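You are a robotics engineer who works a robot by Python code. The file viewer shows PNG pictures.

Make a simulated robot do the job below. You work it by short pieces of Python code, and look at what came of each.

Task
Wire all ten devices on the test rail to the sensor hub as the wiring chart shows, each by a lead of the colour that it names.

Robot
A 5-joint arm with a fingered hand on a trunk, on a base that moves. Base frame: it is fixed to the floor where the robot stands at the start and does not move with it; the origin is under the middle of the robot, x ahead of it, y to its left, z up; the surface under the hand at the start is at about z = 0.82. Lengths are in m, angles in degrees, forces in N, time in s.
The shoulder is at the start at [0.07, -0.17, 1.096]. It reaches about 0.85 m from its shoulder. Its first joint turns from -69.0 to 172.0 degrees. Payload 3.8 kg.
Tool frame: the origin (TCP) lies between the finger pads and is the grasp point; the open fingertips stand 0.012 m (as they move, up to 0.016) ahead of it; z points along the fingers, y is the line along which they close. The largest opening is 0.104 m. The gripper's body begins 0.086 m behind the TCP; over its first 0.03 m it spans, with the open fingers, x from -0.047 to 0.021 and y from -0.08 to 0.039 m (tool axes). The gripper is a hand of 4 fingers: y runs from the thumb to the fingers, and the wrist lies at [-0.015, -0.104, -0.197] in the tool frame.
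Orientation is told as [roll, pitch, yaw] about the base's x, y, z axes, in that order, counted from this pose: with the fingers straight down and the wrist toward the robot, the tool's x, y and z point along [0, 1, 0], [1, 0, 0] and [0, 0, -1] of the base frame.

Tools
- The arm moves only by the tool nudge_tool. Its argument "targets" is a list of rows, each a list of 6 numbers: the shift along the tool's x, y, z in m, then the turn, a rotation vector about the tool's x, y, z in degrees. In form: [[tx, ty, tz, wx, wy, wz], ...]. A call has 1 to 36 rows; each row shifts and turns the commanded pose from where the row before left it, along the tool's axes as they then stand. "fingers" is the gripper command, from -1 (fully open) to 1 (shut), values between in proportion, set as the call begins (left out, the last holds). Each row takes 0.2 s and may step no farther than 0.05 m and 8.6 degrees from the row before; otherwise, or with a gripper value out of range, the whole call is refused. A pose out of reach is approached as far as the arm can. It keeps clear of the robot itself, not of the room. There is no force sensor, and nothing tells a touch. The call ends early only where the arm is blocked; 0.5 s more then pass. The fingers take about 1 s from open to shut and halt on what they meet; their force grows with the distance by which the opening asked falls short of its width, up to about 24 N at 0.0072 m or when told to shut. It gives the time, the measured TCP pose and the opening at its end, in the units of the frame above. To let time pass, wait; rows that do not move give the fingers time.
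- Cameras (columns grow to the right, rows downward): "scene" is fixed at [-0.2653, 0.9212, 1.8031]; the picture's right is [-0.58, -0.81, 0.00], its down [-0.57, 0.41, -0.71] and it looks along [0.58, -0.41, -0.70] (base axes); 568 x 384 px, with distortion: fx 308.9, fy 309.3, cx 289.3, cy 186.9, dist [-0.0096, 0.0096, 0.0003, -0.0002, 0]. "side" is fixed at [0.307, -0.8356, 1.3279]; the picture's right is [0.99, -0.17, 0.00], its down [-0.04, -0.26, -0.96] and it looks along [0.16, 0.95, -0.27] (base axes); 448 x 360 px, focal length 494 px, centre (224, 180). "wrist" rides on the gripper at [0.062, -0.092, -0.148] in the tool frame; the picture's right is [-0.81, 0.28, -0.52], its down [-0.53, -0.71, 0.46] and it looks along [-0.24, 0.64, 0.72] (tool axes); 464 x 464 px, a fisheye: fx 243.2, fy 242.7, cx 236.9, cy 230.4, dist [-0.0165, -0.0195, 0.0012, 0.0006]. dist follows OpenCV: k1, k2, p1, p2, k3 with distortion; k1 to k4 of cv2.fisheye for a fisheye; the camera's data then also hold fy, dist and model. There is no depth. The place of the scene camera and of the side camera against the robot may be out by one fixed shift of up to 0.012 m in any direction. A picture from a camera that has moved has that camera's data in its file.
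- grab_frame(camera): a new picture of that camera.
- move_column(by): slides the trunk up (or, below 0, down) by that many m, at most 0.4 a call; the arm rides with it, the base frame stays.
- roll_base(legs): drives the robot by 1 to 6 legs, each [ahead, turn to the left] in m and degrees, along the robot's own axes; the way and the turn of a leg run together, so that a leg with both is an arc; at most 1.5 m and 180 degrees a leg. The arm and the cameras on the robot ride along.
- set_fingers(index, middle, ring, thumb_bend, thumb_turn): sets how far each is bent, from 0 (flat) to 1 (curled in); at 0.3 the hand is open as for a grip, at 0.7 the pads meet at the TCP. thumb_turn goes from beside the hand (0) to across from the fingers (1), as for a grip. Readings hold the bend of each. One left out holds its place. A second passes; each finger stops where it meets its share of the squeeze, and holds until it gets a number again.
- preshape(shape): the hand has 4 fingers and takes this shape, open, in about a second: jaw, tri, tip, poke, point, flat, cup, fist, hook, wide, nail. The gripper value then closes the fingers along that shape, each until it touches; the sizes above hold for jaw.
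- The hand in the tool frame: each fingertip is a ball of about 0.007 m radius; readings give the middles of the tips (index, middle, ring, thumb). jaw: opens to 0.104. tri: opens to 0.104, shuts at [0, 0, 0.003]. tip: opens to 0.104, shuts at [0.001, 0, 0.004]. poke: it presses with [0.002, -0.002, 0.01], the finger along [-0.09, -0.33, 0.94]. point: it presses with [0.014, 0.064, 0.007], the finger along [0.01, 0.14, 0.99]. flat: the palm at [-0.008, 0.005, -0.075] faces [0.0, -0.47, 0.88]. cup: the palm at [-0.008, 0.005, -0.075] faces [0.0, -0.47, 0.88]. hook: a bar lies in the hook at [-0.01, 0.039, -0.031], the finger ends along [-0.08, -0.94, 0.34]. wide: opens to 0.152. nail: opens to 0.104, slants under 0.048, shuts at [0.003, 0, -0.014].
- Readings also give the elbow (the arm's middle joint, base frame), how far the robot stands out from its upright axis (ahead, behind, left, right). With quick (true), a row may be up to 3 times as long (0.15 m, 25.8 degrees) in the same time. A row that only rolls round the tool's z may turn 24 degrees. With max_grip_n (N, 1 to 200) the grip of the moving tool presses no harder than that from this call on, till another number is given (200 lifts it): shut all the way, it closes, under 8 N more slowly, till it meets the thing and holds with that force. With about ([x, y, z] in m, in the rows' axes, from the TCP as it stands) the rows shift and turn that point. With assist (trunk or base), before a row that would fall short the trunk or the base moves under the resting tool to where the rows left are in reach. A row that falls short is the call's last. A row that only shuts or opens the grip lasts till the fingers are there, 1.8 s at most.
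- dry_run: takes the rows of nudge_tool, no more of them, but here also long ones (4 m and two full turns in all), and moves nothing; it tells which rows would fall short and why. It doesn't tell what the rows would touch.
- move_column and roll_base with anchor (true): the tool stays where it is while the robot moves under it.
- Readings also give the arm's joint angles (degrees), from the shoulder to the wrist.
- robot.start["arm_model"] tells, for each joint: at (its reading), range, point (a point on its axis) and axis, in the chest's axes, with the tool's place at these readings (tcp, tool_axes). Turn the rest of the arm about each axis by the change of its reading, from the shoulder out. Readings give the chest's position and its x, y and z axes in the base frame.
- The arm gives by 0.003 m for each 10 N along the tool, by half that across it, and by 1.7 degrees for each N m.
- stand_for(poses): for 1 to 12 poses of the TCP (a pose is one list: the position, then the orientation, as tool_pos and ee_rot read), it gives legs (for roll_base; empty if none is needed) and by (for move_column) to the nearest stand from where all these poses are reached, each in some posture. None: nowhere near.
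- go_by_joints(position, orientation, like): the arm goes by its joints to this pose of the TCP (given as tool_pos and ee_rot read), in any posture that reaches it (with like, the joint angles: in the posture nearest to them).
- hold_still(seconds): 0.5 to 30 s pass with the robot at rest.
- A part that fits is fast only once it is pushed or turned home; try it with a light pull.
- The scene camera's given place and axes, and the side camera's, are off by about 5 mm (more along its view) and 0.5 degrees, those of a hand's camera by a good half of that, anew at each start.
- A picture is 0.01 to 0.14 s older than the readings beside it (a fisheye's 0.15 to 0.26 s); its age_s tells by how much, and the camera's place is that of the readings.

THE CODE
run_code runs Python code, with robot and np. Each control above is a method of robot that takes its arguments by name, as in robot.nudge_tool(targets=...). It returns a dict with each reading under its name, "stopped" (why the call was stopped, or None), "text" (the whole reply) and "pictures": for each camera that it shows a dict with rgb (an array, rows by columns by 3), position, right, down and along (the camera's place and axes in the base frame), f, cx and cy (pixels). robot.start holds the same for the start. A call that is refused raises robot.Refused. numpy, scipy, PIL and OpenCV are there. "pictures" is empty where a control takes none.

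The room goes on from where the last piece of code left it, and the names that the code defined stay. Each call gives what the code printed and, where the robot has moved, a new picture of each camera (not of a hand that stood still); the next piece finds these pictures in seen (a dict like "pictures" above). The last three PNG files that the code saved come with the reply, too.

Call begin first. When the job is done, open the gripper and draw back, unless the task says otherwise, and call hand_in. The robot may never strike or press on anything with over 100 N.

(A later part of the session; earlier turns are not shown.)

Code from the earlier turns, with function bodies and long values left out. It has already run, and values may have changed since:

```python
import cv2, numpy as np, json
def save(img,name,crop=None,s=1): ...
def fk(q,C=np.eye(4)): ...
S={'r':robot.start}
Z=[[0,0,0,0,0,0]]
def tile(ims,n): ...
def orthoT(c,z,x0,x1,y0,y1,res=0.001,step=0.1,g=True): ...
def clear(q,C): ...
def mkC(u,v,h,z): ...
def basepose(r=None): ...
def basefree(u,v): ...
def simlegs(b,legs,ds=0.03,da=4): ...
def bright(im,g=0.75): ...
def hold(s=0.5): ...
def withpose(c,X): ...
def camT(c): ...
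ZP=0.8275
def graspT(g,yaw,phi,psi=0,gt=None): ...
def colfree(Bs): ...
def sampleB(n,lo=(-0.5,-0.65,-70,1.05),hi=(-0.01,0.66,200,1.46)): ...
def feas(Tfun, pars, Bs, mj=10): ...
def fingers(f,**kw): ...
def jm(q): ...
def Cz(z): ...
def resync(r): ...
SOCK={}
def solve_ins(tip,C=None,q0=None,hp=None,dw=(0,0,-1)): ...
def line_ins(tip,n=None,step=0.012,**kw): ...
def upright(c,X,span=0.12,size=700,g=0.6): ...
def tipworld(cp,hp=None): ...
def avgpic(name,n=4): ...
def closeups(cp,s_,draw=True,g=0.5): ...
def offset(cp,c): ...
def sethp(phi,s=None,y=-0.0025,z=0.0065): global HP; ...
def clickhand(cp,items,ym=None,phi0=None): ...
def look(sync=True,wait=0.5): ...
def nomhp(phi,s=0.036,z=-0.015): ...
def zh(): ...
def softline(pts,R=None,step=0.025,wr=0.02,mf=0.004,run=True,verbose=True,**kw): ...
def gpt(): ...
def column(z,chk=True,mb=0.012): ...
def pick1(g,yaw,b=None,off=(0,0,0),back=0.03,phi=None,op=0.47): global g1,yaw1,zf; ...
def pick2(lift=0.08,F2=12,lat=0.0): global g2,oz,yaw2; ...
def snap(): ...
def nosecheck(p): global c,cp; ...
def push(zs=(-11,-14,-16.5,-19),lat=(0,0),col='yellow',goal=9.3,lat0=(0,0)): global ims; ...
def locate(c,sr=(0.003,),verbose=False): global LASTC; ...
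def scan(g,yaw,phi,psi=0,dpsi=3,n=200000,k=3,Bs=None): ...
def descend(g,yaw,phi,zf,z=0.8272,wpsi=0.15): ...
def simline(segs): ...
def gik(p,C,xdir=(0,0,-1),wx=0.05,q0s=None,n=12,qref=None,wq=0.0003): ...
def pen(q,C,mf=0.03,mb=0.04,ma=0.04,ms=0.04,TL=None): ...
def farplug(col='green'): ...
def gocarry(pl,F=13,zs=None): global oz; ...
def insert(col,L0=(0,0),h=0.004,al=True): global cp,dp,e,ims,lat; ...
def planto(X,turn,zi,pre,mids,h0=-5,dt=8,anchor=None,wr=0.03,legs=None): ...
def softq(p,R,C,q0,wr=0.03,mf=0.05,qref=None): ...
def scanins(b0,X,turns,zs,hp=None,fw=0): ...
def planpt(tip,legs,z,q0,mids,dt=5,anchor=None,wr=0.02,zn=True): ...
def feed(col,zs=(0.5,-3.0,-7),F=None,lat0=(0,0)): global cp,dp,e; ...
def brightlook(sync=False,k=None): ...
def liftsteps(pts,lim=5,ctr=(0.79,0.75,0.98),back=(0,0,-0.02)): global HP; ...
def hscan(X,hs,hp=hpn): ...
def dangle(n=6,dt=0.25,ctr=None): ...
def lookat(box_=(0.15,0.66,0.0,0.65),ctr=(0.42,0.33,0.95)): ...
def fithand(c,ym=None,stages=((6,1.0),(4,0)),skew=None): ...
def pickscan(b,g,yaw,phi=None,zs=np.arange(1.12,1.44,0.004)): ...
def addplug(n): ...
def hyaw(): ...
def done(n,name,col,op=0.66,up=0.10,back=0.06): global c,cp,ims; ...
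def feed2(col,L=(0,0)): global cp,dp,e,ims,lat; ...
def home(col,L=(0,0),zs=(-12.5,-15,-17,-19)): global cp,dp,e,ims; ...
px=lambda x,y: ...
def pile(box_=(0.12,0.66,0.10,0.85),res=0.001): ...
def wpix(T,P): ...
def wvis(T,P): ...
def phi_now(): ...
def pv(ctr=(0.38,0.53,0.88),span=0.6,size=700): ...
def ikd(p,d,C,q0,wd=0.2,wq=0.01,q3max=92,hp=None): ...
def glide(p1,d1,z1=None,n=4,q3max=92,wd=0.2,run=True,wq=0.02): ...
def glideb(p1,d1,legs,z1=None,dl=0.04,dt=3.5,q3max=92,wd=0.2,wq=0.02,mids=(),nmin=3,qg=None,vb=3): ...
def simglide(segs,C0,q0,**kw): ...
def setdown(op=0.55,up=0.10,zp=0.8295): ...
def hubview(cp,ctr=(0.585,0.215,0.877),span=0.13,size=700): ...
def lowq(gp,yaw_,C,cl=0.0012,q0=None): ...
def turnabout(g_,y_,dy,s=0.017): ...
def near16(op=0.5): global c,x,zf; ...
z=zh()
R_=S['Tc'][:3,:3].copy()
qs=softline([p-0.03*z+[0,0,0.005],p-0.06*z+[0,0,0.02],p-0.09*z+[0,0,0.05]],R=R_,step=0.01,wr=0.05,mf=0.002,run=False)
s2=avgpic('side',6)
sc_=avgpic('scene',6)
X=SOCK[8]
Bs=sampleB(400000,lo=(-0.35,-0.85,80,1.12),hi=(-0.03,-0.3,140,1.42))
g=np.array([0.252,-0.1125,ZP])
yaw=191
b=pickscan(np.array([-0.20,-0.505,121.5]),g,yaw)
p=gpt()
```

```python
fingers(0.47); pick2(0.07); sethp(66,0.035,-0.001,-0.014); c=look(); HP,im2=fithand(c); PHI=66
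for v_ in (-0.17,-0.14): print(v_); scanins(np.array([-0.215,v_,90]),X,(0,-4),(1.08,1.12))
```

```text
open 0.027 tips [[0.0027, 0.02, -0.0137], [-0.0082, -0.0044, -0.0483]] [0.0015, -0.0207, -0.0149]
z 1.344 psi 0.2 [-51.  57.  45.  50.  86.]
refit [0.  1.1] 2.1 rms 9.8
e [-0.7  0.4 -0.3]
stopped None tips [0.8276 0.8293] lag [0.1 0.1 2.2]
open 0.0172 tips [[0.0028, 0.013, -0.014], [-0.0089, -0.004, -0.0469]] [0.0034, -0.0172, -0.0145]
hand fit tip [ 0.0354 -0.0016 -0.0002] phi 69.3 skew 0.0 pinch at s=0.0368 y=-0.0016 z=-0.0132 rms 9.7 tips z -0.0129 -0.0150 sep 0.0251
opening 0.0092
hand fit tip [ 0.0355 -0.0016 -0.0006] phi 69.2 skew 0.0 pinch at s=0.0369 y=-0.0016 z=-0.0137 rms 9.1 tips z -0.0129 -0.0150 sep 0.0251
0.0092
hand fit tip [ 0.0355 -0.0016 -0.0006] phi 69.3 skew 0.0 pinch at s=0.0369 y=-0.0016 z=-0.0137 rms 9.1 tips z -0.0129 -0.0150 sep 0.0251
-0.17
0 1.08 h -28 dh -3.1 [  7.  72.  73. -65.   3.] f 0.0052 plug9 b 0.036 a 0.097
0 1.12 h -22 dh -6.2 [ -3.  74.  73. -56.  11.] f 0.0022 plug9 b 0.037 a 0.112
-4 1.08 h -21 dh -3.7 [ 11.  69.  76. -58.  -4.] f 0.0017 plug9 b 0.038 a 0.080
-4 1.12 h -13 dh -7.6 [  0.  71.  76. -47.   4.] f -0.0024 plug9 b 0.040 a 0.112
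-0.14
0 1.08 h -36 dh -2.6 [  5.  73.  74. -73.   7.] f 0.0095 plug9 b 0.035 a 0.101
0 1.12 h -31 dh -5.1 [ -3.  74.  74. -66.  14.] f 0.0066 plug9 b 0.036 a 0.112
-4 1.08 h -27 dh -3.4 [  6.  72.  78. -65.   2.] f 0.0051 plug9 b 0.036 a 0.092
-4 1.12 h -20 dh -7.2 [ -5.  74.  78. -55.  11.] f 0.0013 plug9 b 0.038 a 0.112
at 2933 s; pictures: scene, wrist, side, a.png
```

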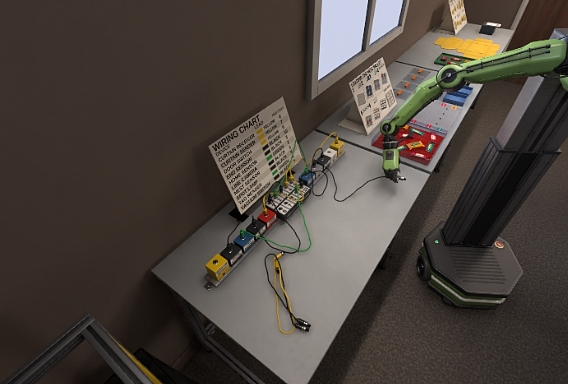

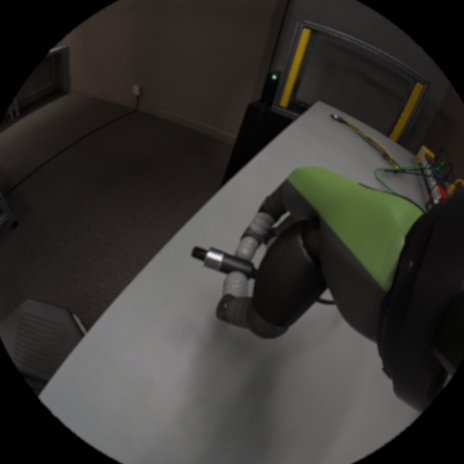

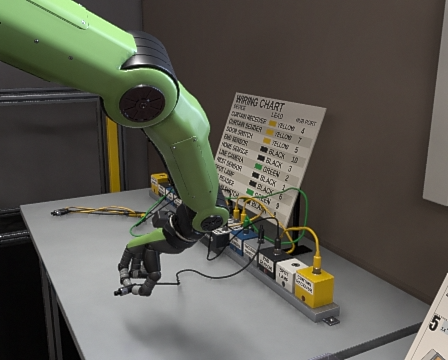

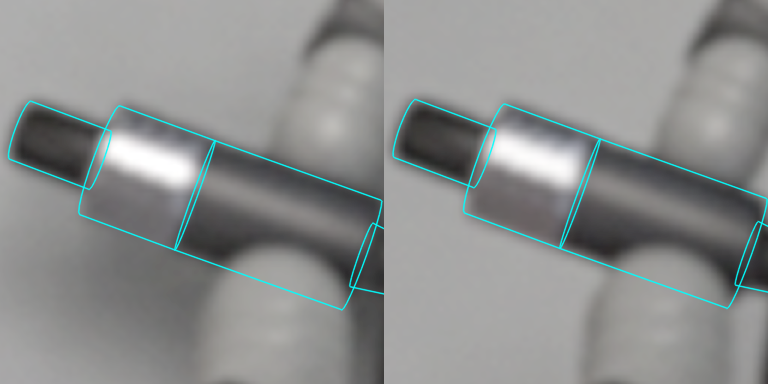

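```python
b0=basepose(); legs=[[0,93.3-b0[2]],[0.405,0],[0,-9.3]]; print(simlegs(b0,legs)[-1])
pl=planto(X,0,1.12,(-0.095,0.0,0.10),[(0.31,-0.08,0.99),(0.37,0.08,1.02)],h0=-30,dt=3.5,wr=0.02,legs=legs,anchor=SOCK['VAC']+[0,0,0.047])
```

```text
[-0.2242 -0.1015 84.    ]
h [-25.5429] [ -6.  75.  80. -59.  13.]
end q [ 11.  73. 100. -98.   0.] [0.495 0.211 1.006]
0 [ 0.   -3.18] z 1.41 [-52.  61.  47.  51.  84.] [ 0.25 -0.09  0.91] [ 0.27 -0.12  0.89] rot 5 d [-1.  -0.3 -0. ] clr 0.081
1 [ 0.   -3.18] z 1.39 [-54.  68.  49.  52.  81.] [ 0.26 -0.08  0.92] [ 0.29 -0.11  0.91] rot 15 d [-0.9 -0.4 -0.1] clr 0.086
2 [ 0.   -3.18] z 1.37 [-54.  74.  50.  55.  78.] [ 0.28 -0.07  0.94] [ 0.3  -0.09  0.92] rot 24 d [-0.9 -0.5 -0.1] clr 0.098
3 [ 0.   -3.18] z 1.36 [-52.  78.  49.  58.  76.] [ 0.29 -0.05  0.95] [ 0.32 -0.08  0.93] rot 33 d [-0.8 -0.5 -0.2] clr 0.110
4 [ 0.   -3.18] z 1.34 [-47.  81.  50.  57.  72.] [ 0.3  -0.03  0.96] [ 0.33 -0.06  0.94] rot 40 d [-0.8 -0.5 -0.3] clr 0.120
5 [ 0.   -3.18] z 1.32 [-41.  83.  55.  49.  67.] [0.31 0.01 0.96] [ 0.34 -0.02  0.94] rot 45 d [-0.8 -0.4 -0.4] clr 0.123
6 [ 0.   -3.18] z 1.30 [-35.  84.  63.  34.  61.] [0.33 0.04 0.97] [0.35 0.01 0.95] rot 48 d [-0.8 -0.3 -0.6] clr 0.126
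7 [ 0.   -3.18] z 1.28 [-27.  82.  93. -31.  47.] [0.34 0.07 0.98] [0.37 0.03 0.96] rot 41 d [-0.5  0.  -0.9] clr 0.124
8 [ 0.   -3.18] z 1.26 [-18.  78.  94. -29.  43.] [0.35 0.07 1.  ] [0.38 0.04 0.99] rot 44 d [-0.5  0.2 -0.9] clr 0.129
9 [0.08 0.  ] z 1.25 [-15.  77.  99. -41.  37.] [0.37 0.04 1.01] [0.37 0.12 0.99] rot 42 d [-0.4  0.2 -0.9] clr 0.129
10 [0.08 0.  ] z 1.23 [-14.  78. 106. -66.  30.] [0.39 0.07 1.01] [0.38 0.15 0.99] rot 35 d [-0.2  0.2 -1. ] clr 0.146
11 [0.08 0.  ] z 1.21 [-13.  77. 108. -86.  24.] [0.41 0.09 1.01] [0.41 0.17 0.99] rot 30 d [-0.   0.1 -1. ] clr 0.149
12 [0.08 0.  ] z 1.19 [-15.  78. 104. -96.  17.] [0.44 0.11 1.01] [0.43 0.19 0.99] rot 31 d [ 0.1 -0.1 -1. ] clr 0.114
13 [0.08 0.  ] z 1.17 [-19.  80.  96. -99.   9.] [0.48 0.15 0.99] [0.47 0.23 0.98] rot 38 d [ 0.1 -0.4 -0.9] clr 0.072
14 [ 0.  -3.1] z 1.16 [ -15.   80.   93. -100.    5.] [0.49 0.23 1.  ] [0.5  0.19 0.98] rot 35 d [ 0.1 -0.4 -0.9] clr 0.042
15 [ 0.  -3.1] z 1.14 [ -6.  79.  97. -98.   3.] [0.49 0.23 1.01] [0.5  0.19 0.99] rot 22 d [ 0.1 -0.3 -1. ] clr 0.042
16 [ 0.  -3.1] z 1.12 [  4.  76.  99. -96.   1.] [0.49 0.23 1.01] [0.5  0.19 0.99] rot 9 d [ 0.1 -0.1 -1. ] clr 0.042
steps 17 worst 0.042 last 0.042 dq [ 8. -3.  0. -1. -1.] box [ 0.25 -0.12  0.89] [0.5  0.23 1.01]
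max dist to anchor 0.366
at 2933 s; pictures: none, as the robot has not moved
```

```python
gocarry(pl); c=look(); cp=locate(c); save(np.hstack([upright(cp,X+[-0.01,0,0.01],0.2,700,0.6)['rgb'],upright(avgpic('side',4),X+[-0.05,-0.05,0.02],0.4,700,0.7)['rgb']]),'b.png')
```

```text
trunk moved -0.0036779411764704673
t 2987.0 stop None tcp [0.509  0.1872 0.9957] open 0.0091 q [  3.7  76.3  99.6 -96.8   1.5] chest [-0.2224 -0.1012  1.1213] hd 83.52
hand fit tip [ 0.0368 -0.0017 -0.0081] phi 73.6 skew 0.0 pinch at s=0.0373 y=-0.0017 z=-0.0186 rms 9.0 tips z -0.0145 -0.0151 sep 0.0253
z 1.06 h -29 dh -3.8 [ -0.  77.  82. -67.   7.] f 0.000 plug9 b 0.029 a 0.097 s 0.277 side 0.010
at 2990 s; pictures: scene, wrist, side, h.png, b.png
```

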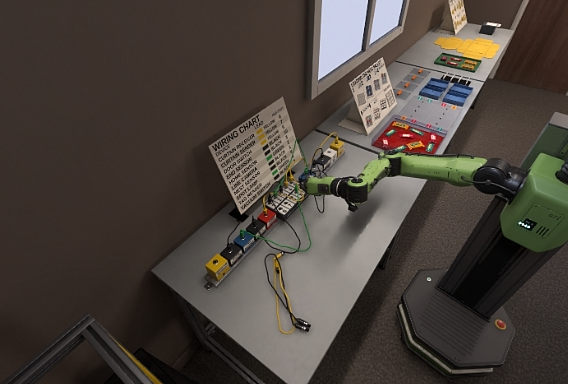

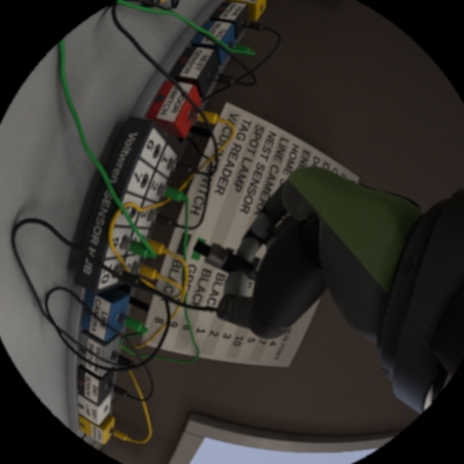

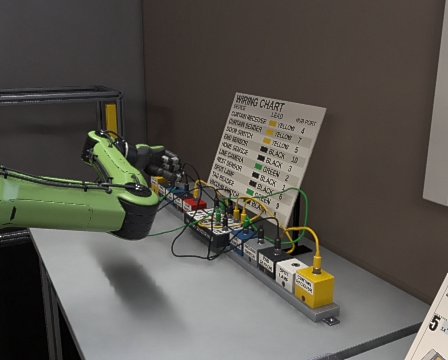

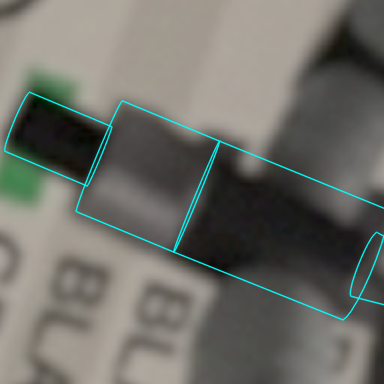

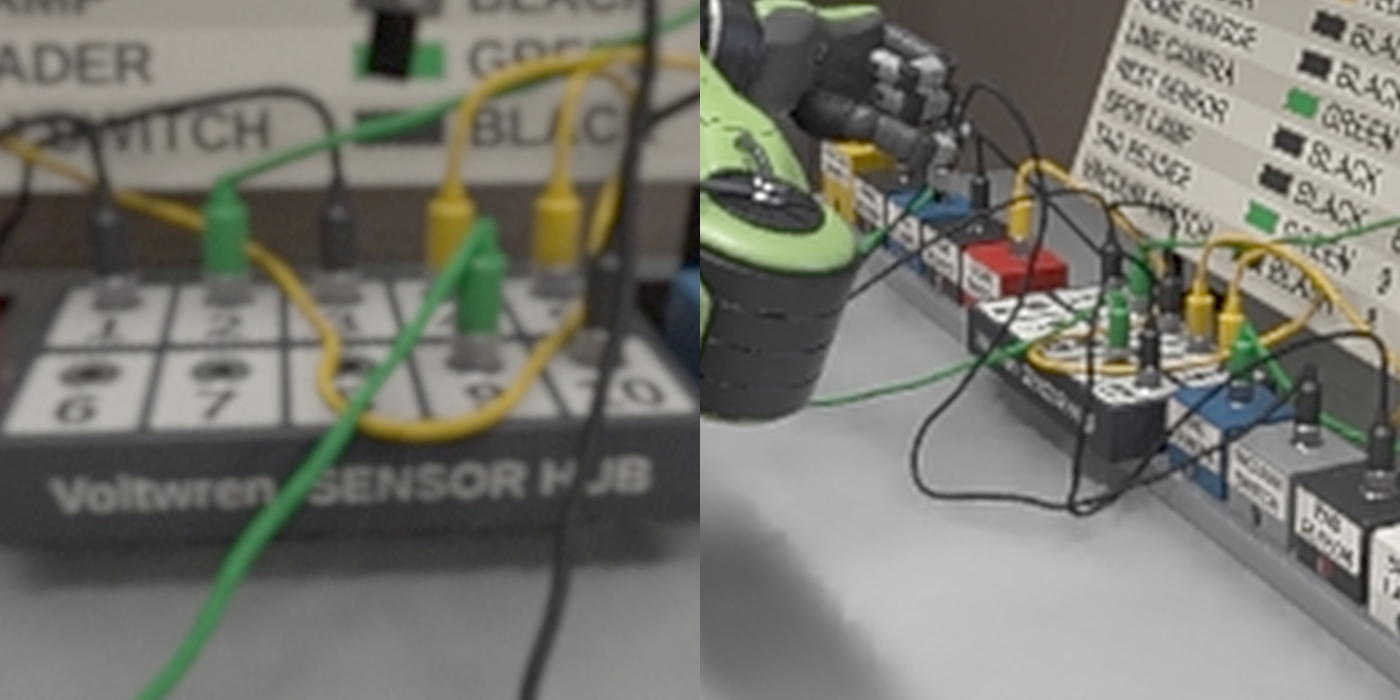

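```python
s_=avgpic('side',6); vs,ims_=closeups(cp,s_); save(tile(ims_,2),'a.png'); print(S['r']['opening'],S['r']['fingertips'])
```

```text
0.0082 [[0.0038, 0.0106, -0.0128], [-0.0081, -0.0018, -0.0576], [-0.0248, -0.0049, -0.0651], [0.0042, -0.0141, -0.0148]]
at 2990 s; pictures: a.png
```

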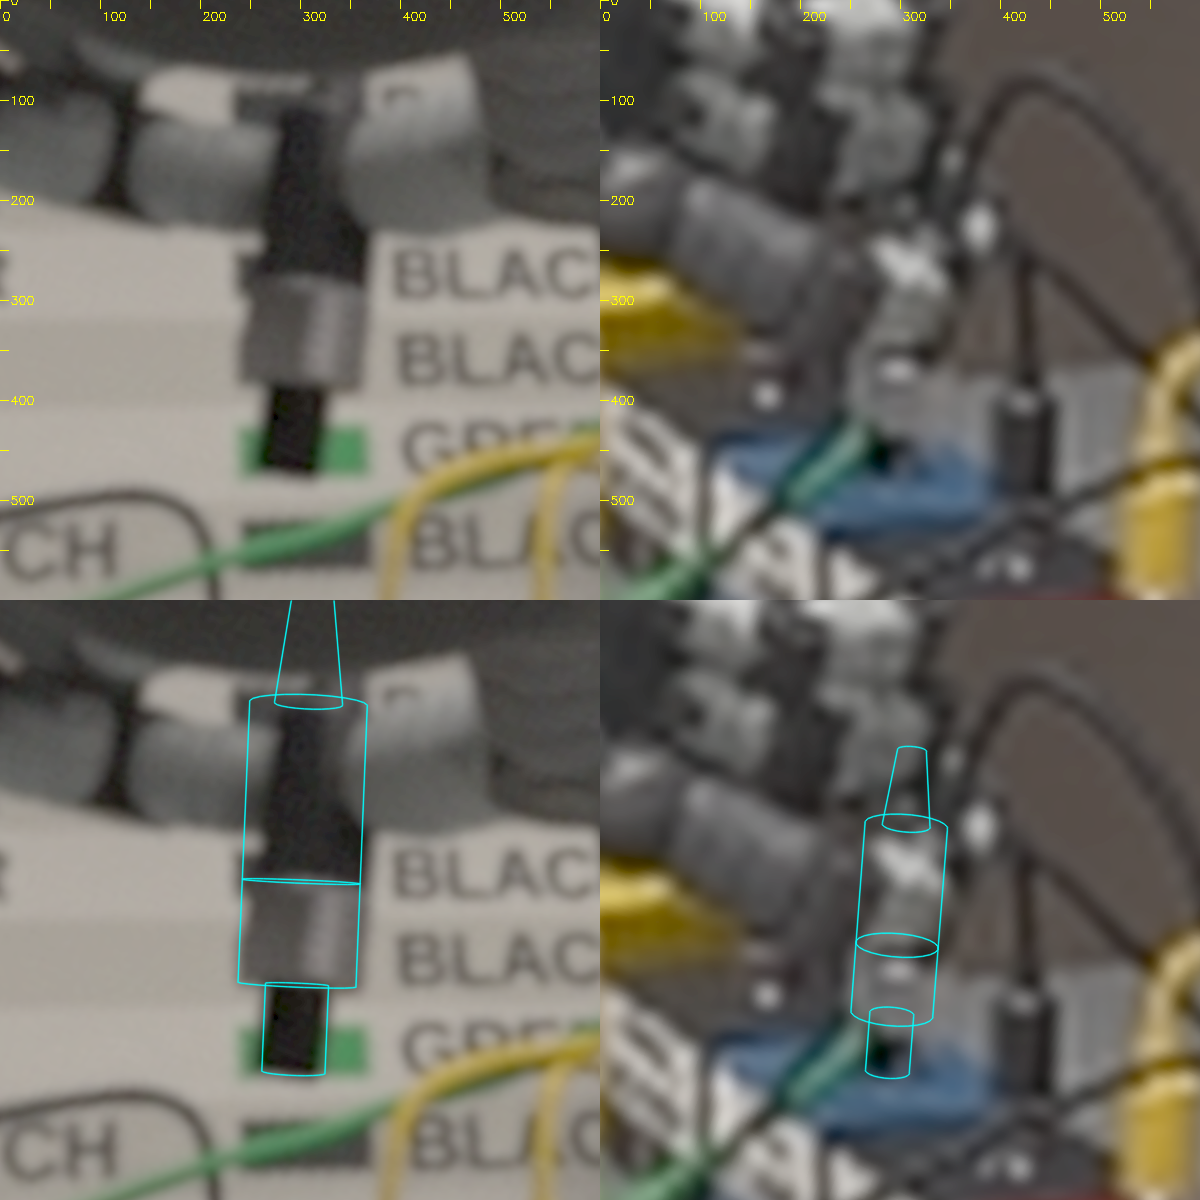

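```python
HP=clickhand(cp,[(vs[0],np.array([289,473]),(322,190),0.0003),(vs[1],np.array([279,473]),(331,240),0.0005)],phi0=82); OFF=offset(cp,c)
vs,ims_=closeups(cp,s_); save(np.hstack(ims_[2:]),'a.png')
for fw in (0,0.03): print(fw); scanins(basepose(),X,(0,4,8,12),(1.06,1.09),fw=fw)
```

```text
tip [ 0.0372 -0.0019 -0.0093] phi 81.7 skew -0.2 pinch at s=0.0366 y=-0.0018 z=-0.0146 res [ 0.   0.1 -0.   0.  -0.2  0.  -0.1 -0.1 -0.  -0. ]
0
12 1.09 h -48 dh -4.3 [-14.  80.  67. -81.  21.] f 0.0128 plug9 b 0.017 a 0.074
0.03
4 1.09 h -37 dh nan [-22.  85.  81. -76.  27.] f 0.0061 plug9 b 0.017 a 0.074
8 1.09 h -47 dh -4.5 [-16.  81.  73. -82.  22.] f 0.0120 plug9 b 0.017 a 0.074
12 1.06 h -59 dh -2.8 [ -6.  80.  62. -88.  16.] f 0.0110 plug2 b 0.017 a 0.074
12 1.09 h -55 dh nan [-11.  78.  63. -85.  20.] f 0.0138 plug2 b 0.016 a 0.074
at 2990 s; pictures: a.png
```

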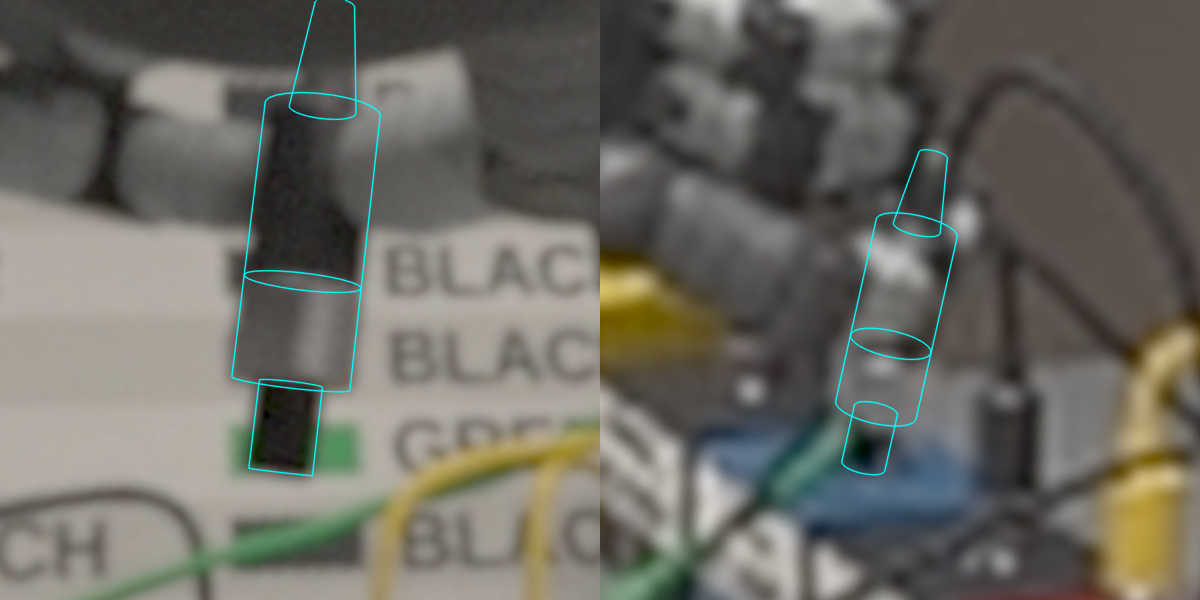

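```python
def swiv(hp,phi):
    s=(hp['tip'][0]-0.001)/hp['d'][0]; g_=hp['tip']-hp['d']*s; sk=np.arcsin(hp['d'][1]); p=np.radians(phi)
    d=np.array([np.sin(p)*np.cos(sk),np.sin(sk),np.cos(p)*np.cos(sk)]); return dict(tip=g_+s*d,d=d)
H68=swiv(HP,68); HM_=dict(tip=HP['tip'].copy(),d=H68['d'].copy()); P0=np.array([0.560,0.243,0.8727])
for z in (1.07,1.09):
    q=S['q']
    for p_ in ([-0.06,-0.02,0.08],[-0.02,0,0.04],[0,0,0]): q=solve_ins(P0+p_,Cz(z),q,hp=HM_)
    cl=clear(q,Cz(z)); T=fk(q,Cz(z)); print(z,q.round(0),cl['f'],cl['b'],cl['a'],np.degrees(np.arctan2(T[1,2],T[0,2])).round(0))
scanins(basepose(),X,(0,3,6),(1.06,1.08),hp=H68)
```

```text
1.07 [ 12.  70.  81. -71.  -2.] (np.float64(0.026235909350876392), 'hub') (np.float64(0.047490738583137924), 'hub') (np.float64(0.07509364271950247), 'table') -30.0
1.09 [  8.  70.  81. -67.   1.] (np.float64(0.02563150796580517), 'plug9') (np.float64(0.04804083064980502), 'hub') (np.float64(0.09349254703537868), 'table') -28.0
0 1.06 h -35 dh -2.1 [ 11.  71.  79. -72.  -0.] f 0.0075 plug9 b 0.036 a 0.071
0 1.08 h -33 dh -3.0 [  7.  71.  79. -69.   3.] f 0.0070 plug9 b 0.036 a 0.089
3 1.06 h -41 dh -1.6 [ 10.  73.  76. -77.   4.] f 0.0106 plug9 b 0.036 a 0.081
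3 1.08 h -39 dh -2.5 [  6.  72.  76. -75.   7.] f 0.0102 plug9 b 0.036 a 0.097
6 1.06 h -47 dh -1.3 [  9.  74.  71. -81.   7.] f 0.0138 plug9 b 0.036 a 0.088
6 1.08 h -46 dh -2.0 [  7.  73.  71. -79.  10.] f 0.0131 plug9 b 0.036 a 0.102
at 2990 s; pictures: none, as the robot has not moved
```

```python
HPr=HP; HP=HM_
resync(robot.roll_base(legs=[[0,3.0]])); line_ins(P0+[-0.03,0,0.10]); column(1.07,False); line_ins(P0+[-0.005,0,0.03]); c=look(); cp=locate(c); OFF=offset(cp,c)
line_ins(P0+[0,0,0.004]-OFF); c=look(False); cp=locate(c); OFF=offset(cp,c); print((tipworld(cp)[0]-P0)*1000,hyaw(),S['r']['opening'])
HP=HPr; s_=avgpic('side',6); vs,ims_=closeups(cp,s_); save(tile(ims_,2),'a.png')
```

```text
[-0.6319  0.3667  4.5883] -36.94633772145671 0.0081
at 2997 s; pictures: scene, wrist, side, a.png
```

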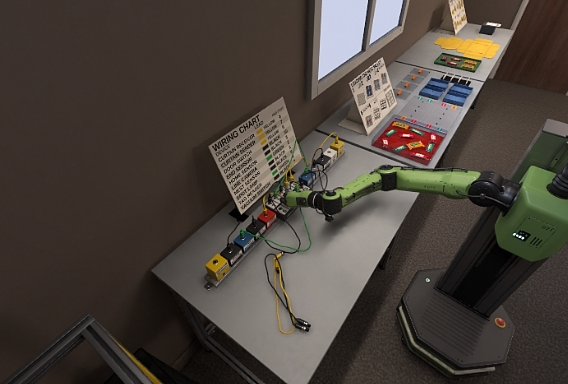

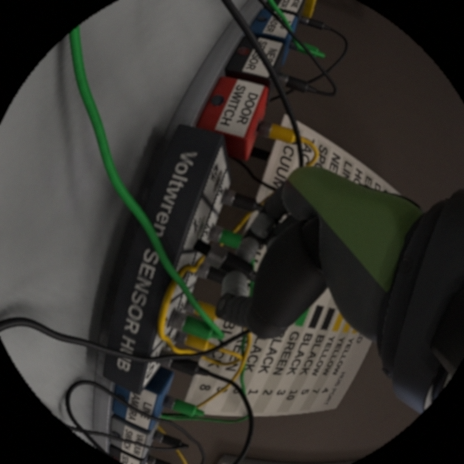

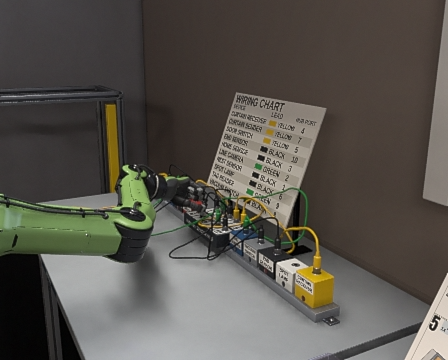

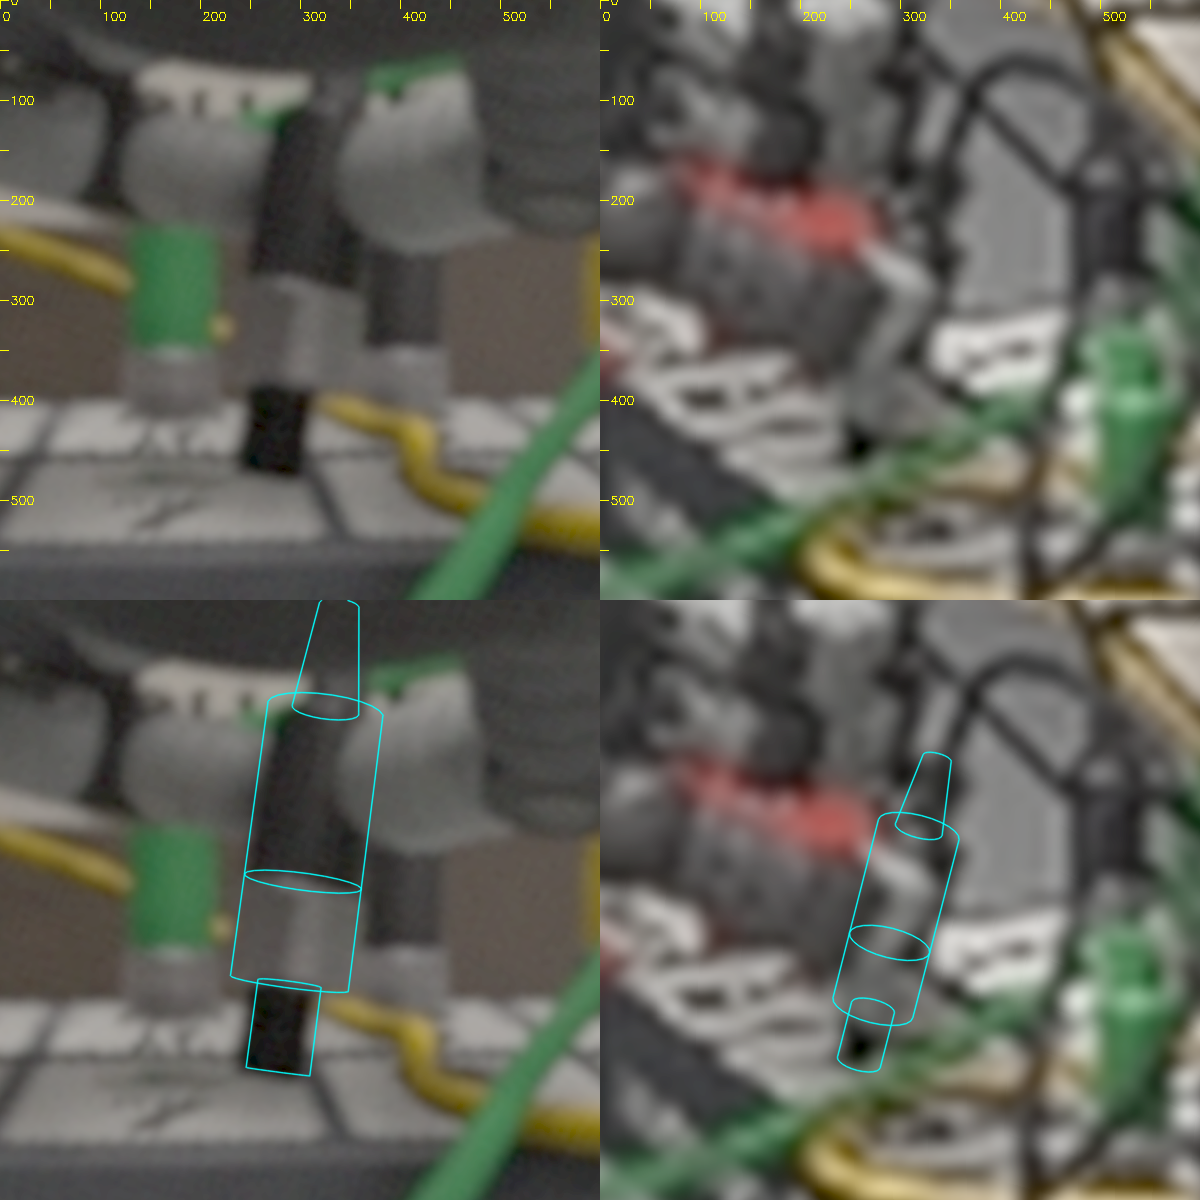

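```python
HP=HM_; line_ins(P0+[0,0,-0.0012]-OFF,tol=0.02); c=look(False); cp=locate(c); print((tipworld(cp)[0]-P0)*1000); ims=[upright(cp,P0+[0,0,0.02],0.07,450,0.5)['rgb']]
HP=swiv(HPr,67); line_ins(P0+[0,0,-0.0016]-OFF,step=0.002,tol=0.02); c=look(False); cp=locate(c); print((tipworld(cp)[0]-P0)*1000); ims.append(upright(cp,P0+[0,0,0.02],0.07,450,0.5)['rgb'])
robot.nudge_tool(targets=Z,fingers=1.0,max_grip_n=15); line_ins(P0+[0,0,0.008]-OFF,tol=0.02); line_ins(P0+[0.01,-0.005,0.03]-OFF); hold(1.0); save(np.hstack(ims),'b.png')
c=look(); cp=locate(c); s_=avgpic('side',6); vs,ims_=closeups(cp,s_); save(tile(ims_,2),'a.png'); print(S['r']['opening'],S['r']['fingertips'])
```

```text
[0.0905 0.0606 0.498 ]
[ 0.3422 -0.8337  0.1995]
0.0084 [[0.0026, 0.0101, -0.0138], [-0.0082, -0.0019, -0.0593], [-0.0266, -0.0041, -0.0659], [0.0039, -0.0137, -0.0149]]
at 3004 s; pictures: scene, wrist, side, b.png, a.png
```

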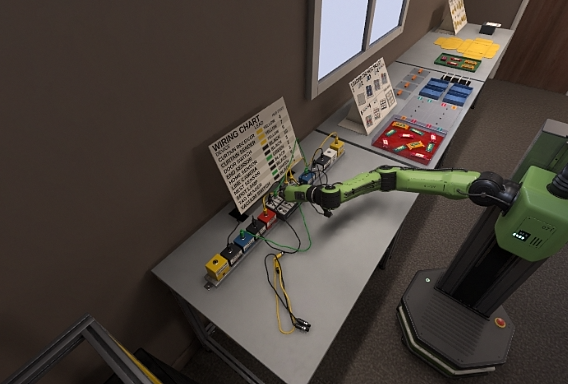

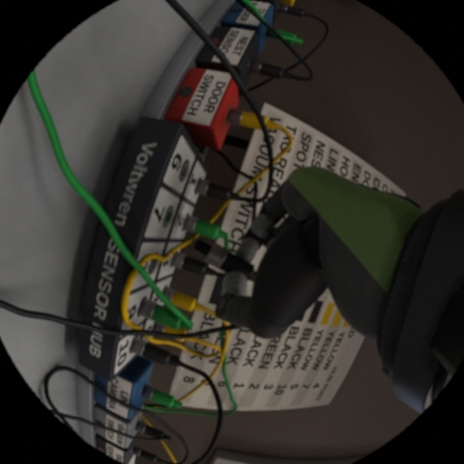

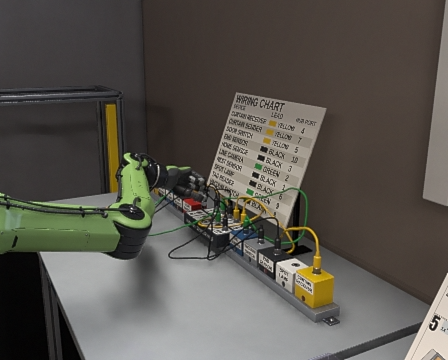

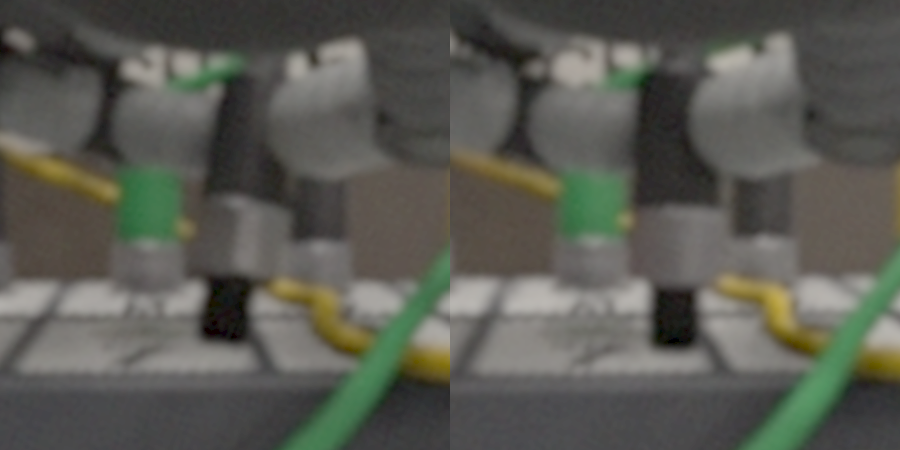

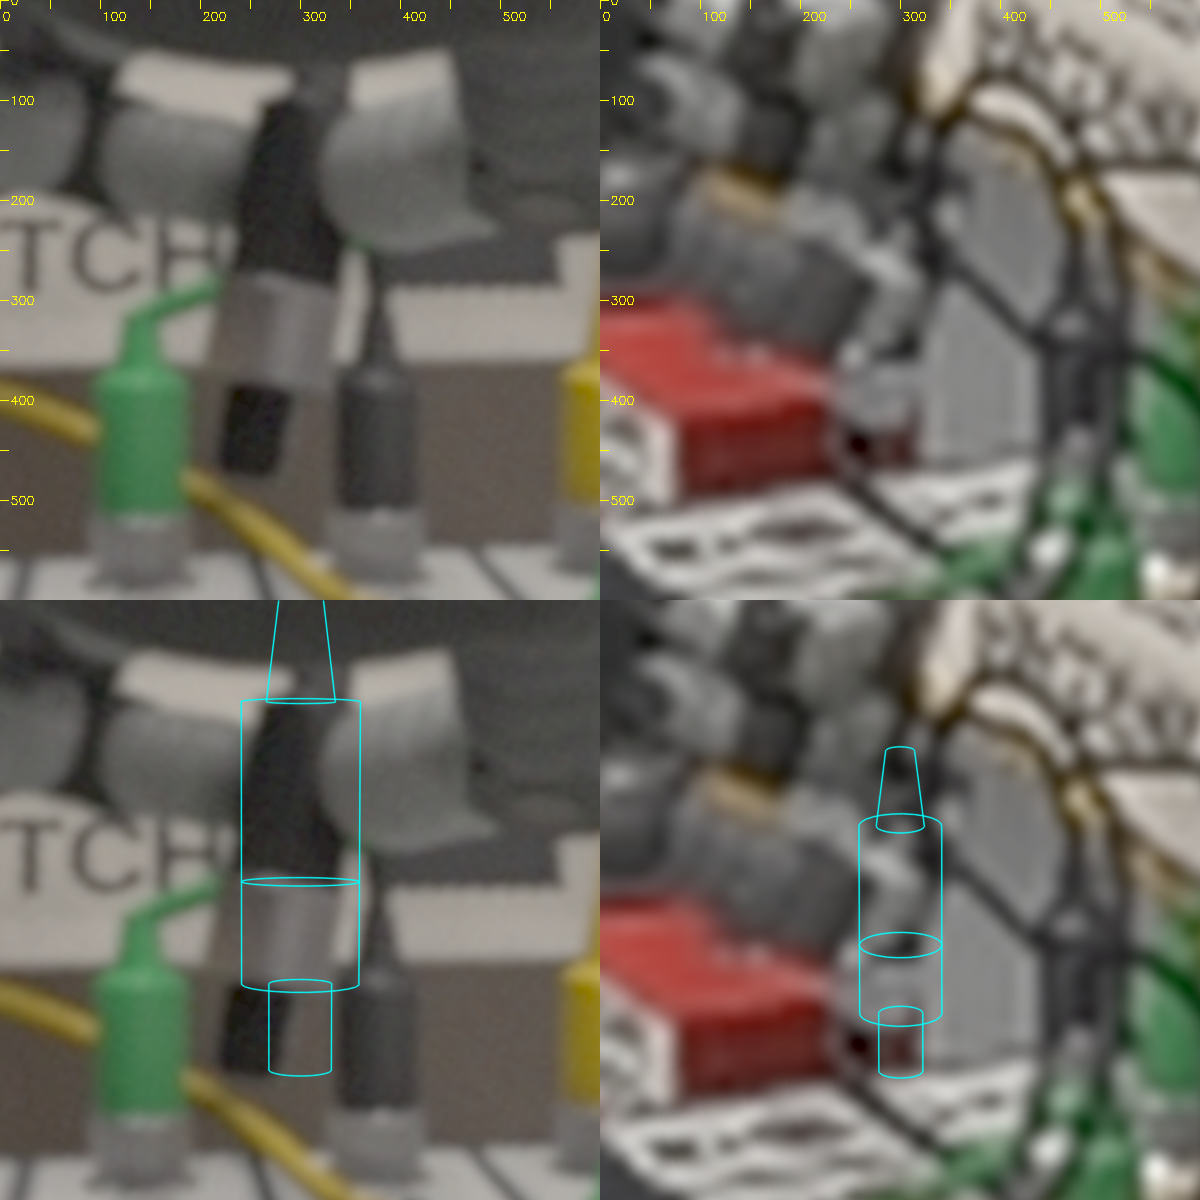

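```python
HP=clickhand(cp,[(vs[0],np.array([248,472]),(298,190),0.0003),(vs[1],np.array([256,470]),(308,240),0.0006)],phi0=80); OFF=offset(cp,c)
vs,ims_=closeups(cp,s_); save(np.hstack(ims_[2:]),'a.png')
for ph in (80,76,72): print(ph); scanins(basepose(),X,(0,3,6),(1.05,1.07),hp=swiv(HP,ph))
save(bright(orthoT(cp,0.8735,0.53,0.63,0.14,0.31,0.0002),0.7),'b.png'); print(cp['position'])
```

```text
tip [ 0.0372 -0.0002 -0.0081] phi 80.7 skew 2.5 pinch at s=0.0367 y=-0.0018 z=-0.0140 res [ 0.3  0.3 -0.3 -0.2 -1.   0.2 -0.   1.   0.   0.1]
80
3 1.05 h -40 dh -2.7 [ -5.  80.  77. -78.  10.] f 0.0098 plug9 b 0.021 a 0.084
3 1.07 h -38 dh nan [-10.  81.  77. -76.  14.] f 0.0077 plug9 b 0.022 a 0.084
6 1.05 h -47 dh -2.3 [ -3.  80.  71. -83.  10.] f 0.0127 plug9 b 0.021 a 0.084
6 1.07 h -45 dh -3.2 [ -7.  79.  72. -81.  12.] f 0.0136 plug9 b 0.020 a 0.084
76
0 1.05 h -36 dh -2.5 [  1.  77.  80. -75.   4.] f 0.0084 plug9 b 0.026 a 0.091
0 1.07 h -34 dh -3.6 [ -3.  78.  80. -72.   8.] f 0.0075 plug9 b 0.026 a 0.096
3 1.05 h -43 dh -2.0 [  2.  78.  75. -80.   6.] f 0.0119 plug9 b 0.026 a 0.093
3 1.07 h -41 dh -2.9 [ -2.  77.  75. -78.   9.] f 0.0106 plug9 b 0.026 a 0.096
6 1.05 h -49 dh nan [  3.  78.  69. -84.   7.] f 0.0145 plug9 b 0.026 a 0.094
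6 1.07 h -48 dh -2.5 [ -0.  77.  69. -82.  10.] f 0.0147 plug9 b 0.025 a 0.096
72
0 1.05 h -39 dh -1.7 [  8.  74.  78. -77.   0.] f 0.0103 plug9 b 0.030 a 0.077
0 1.07 h -37 dh -2.5 [  5.  74.  78. -75.   4.] f 0.0092 plug9 b 0.030 a 0.094
3 1.05 h -45 dh -1.3 [  8.  75.  73. -82.   3.] f 0.0136 plug9 b 0.030 a 0.083
3 1.07 h -44 dh -2.1 [  5.  75.  73. -79.   6.] f 0.0125 plug9 b 0.030 a 0.098
6 1.05 h -52 dh -1.1 [  8.  76.  67. -85.   5.] f 0.0160 plug9 b 0.030 a 0.088
6 1.07 h -51 dh -1.7 [  6.  75.  67. -83.   8.] f 0.0157 plug9 b 0.030 a 0.102
[0.4004 0.2578 0.9364]
at 3004 s; pictures: a.png, b.png
```

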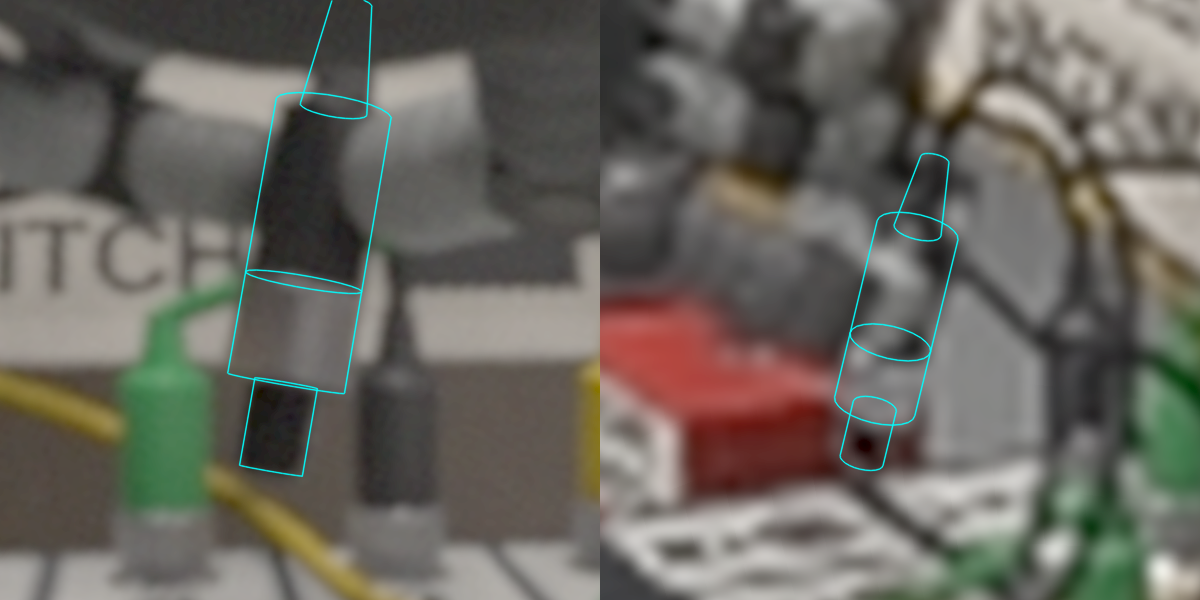

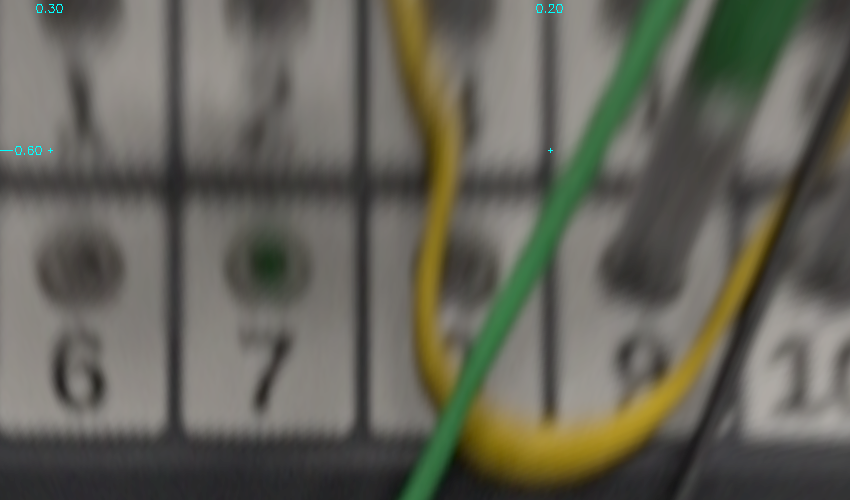

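```python
HPr=HP; H74=dict(tip=HPr['tip'].copy(),d=swiv(HPr,74)['d']); q=S['q']
for p_ in ((0.570,0.215,0.012),(0.570,0.212,0.001),(0.568,0.235,0.001),(0.566,0.26,0.001),(0.565,0.28,0.001),(0.565,0.295,0.001)):
    q=solve_ins(np.array([p_[0],p_[1],0.8727+p_[2]]),q0=q,hp=H74); cl=clear(q,S['C']); T=fk(q,S['C']); print(p_,q.round(0),'%.4f'%cl['f'][0],cl['f'][1],'%.3f'%cl['b'][0],'%.3f'%cl['a'][0],np.degrees(np.arctan2(T[1,2],T[0,2])).round(0))
```

```text
(0.57, 0.215, 0.012) [  5.  76.  80. -79.   3.] 0.0155 plugb9 0.050 0.103 -40.0
(0.57, 0.212, 0.001) [  3.  76.  80. -78.   5.] 0.0094 plug9 0.039 0.102 -40.0
(0.568, 0.235, 0.001) [  3.  75.  80. -73.   3.] 0.0225 plug9 0.040 0.100 -34.0
(0.566, 0.26, 0.001) [  4.  74.  80. -67.  -0.] 0.0248 railL 0.043 0.095 -27.0
(0.565, 0.28, 0.001) [  7.  73.  79. -62.  -4.] 0.0179 railL 0.045 0.088 -22.0
(0.565, 0.295, 0.001) [  9.  71.  78. -58.  -7.] 0.0146 railL 0.049 0.081 -18.0
at 3004 s; pictures: none, as the robot has not moved
```

```python
HP=H74; top=0.8727
line_ins(np.array([0.571,0.213,top+0.025])-OFF); c=look(False); cp=locate(c); OFF=offset(cp,c); line_ins(np.array([0.571,0.212,top+0.0006])-OFF,tol=0.02); c=look(False); cp=locate(c); print((tipworld(cp)[0]-[0.571,0.212,top])*1000)
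ims=[hubview(cp,(0.575,0.225,0.88),0.12,500)]
line_ins(np.array([0.568,0.24,top+0.0004])-OFF,step=0.005,tol=0.02); c=look(False); cp=locate(c); ims.append(hubview(cp,(0.575,0.235,0.88),0.12,500)); print((tipworld(cp)[0]-[0.568,0.24,top])*1000)
line_ins(np.array([0.566,0.27,top+0.0004])-OFF,step=0.005,tol=0.02); c=look(False); cp=locate(c); ims.append(hubview(cp,(0.575,0.245,0.88),0.12,500)); print((tipworld(cp)[0]-[0.566,0.27,top])*1000,S['r']['opening']); save(np.hstack(ims),'a.png')
```

```text
[ 0.8298 -0.129   1.1261]
[0.3668 0.0525 0.891 ]
[0.0895 0.3343 1.0001] 0.0063
at 3011 s; pictures: scene, wrist, side, a.png
```

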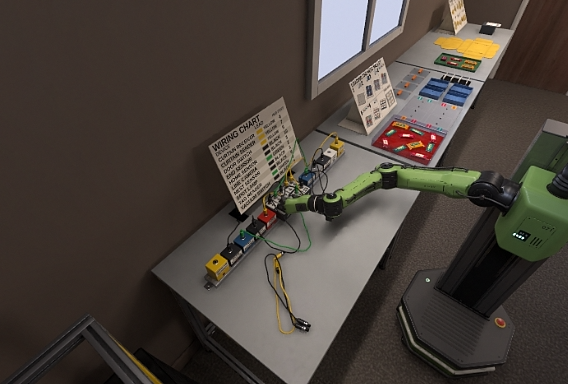

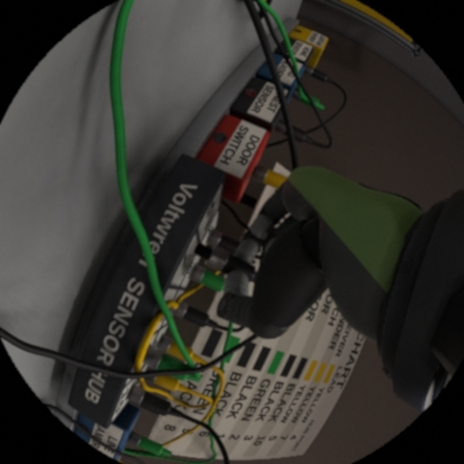

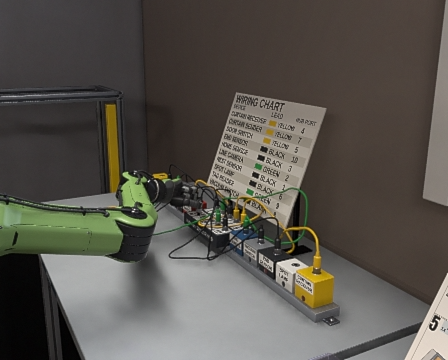

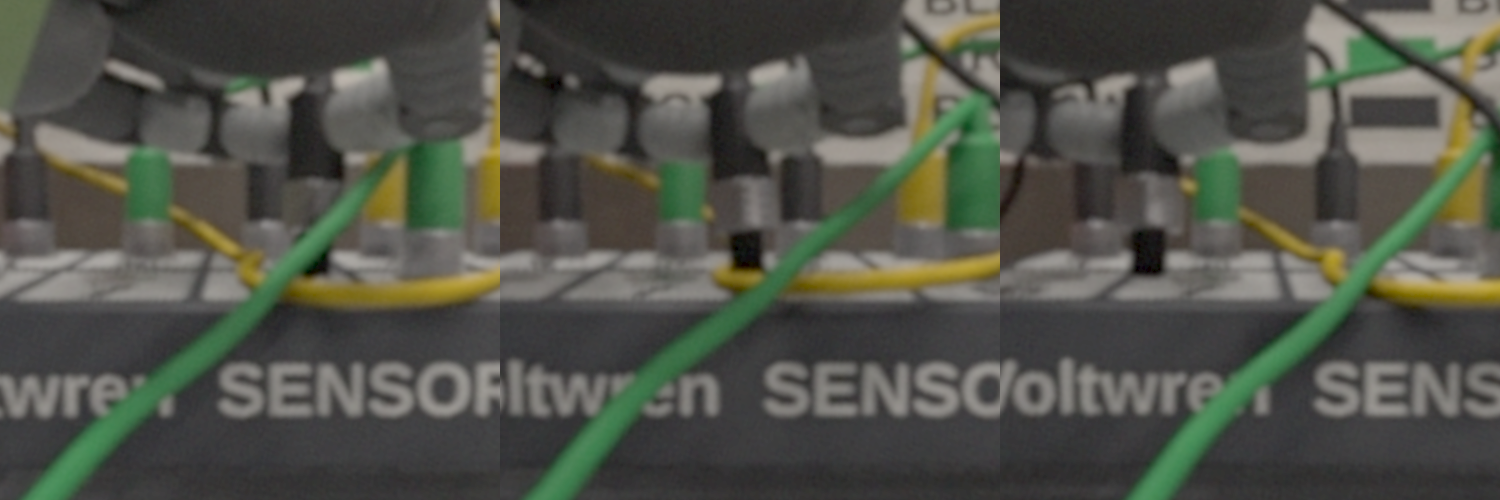

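```python
line_ins(np.array([0.566,0.27,top+0.012])-OFF,tol=0.02); line_ins(np.array([0.572,0.225,top+0.04])-OFF); HP=HPr
c=look(); cp=locate(c); s_=avgpic('side',6); vs,ims_=closeups(cp,s_); save(tile(ims_,2),'a.png'); print(S['r']['opening'],S['r']['fingertips'])
cw=withpose(avgpic('wrist',4),camT(cp)); save(bright(orthoT(cw,0.8745,0.53,0.63,0.14,0.31,0.0002),0.7),'b.png'); print(cp['position'])
```

```text
0.0063 [[0.0035, 0.0089, -0.0133], [-0.0082, -0.0019, -0.0593], [-0.0266, -0.0041, -0.0659], [0.0025, -0.0135, -0.0148]]
[0.4056 0.2385 0.9339]
at 3014 s; pictures: scene, wrist, side, a.png, b.png
```

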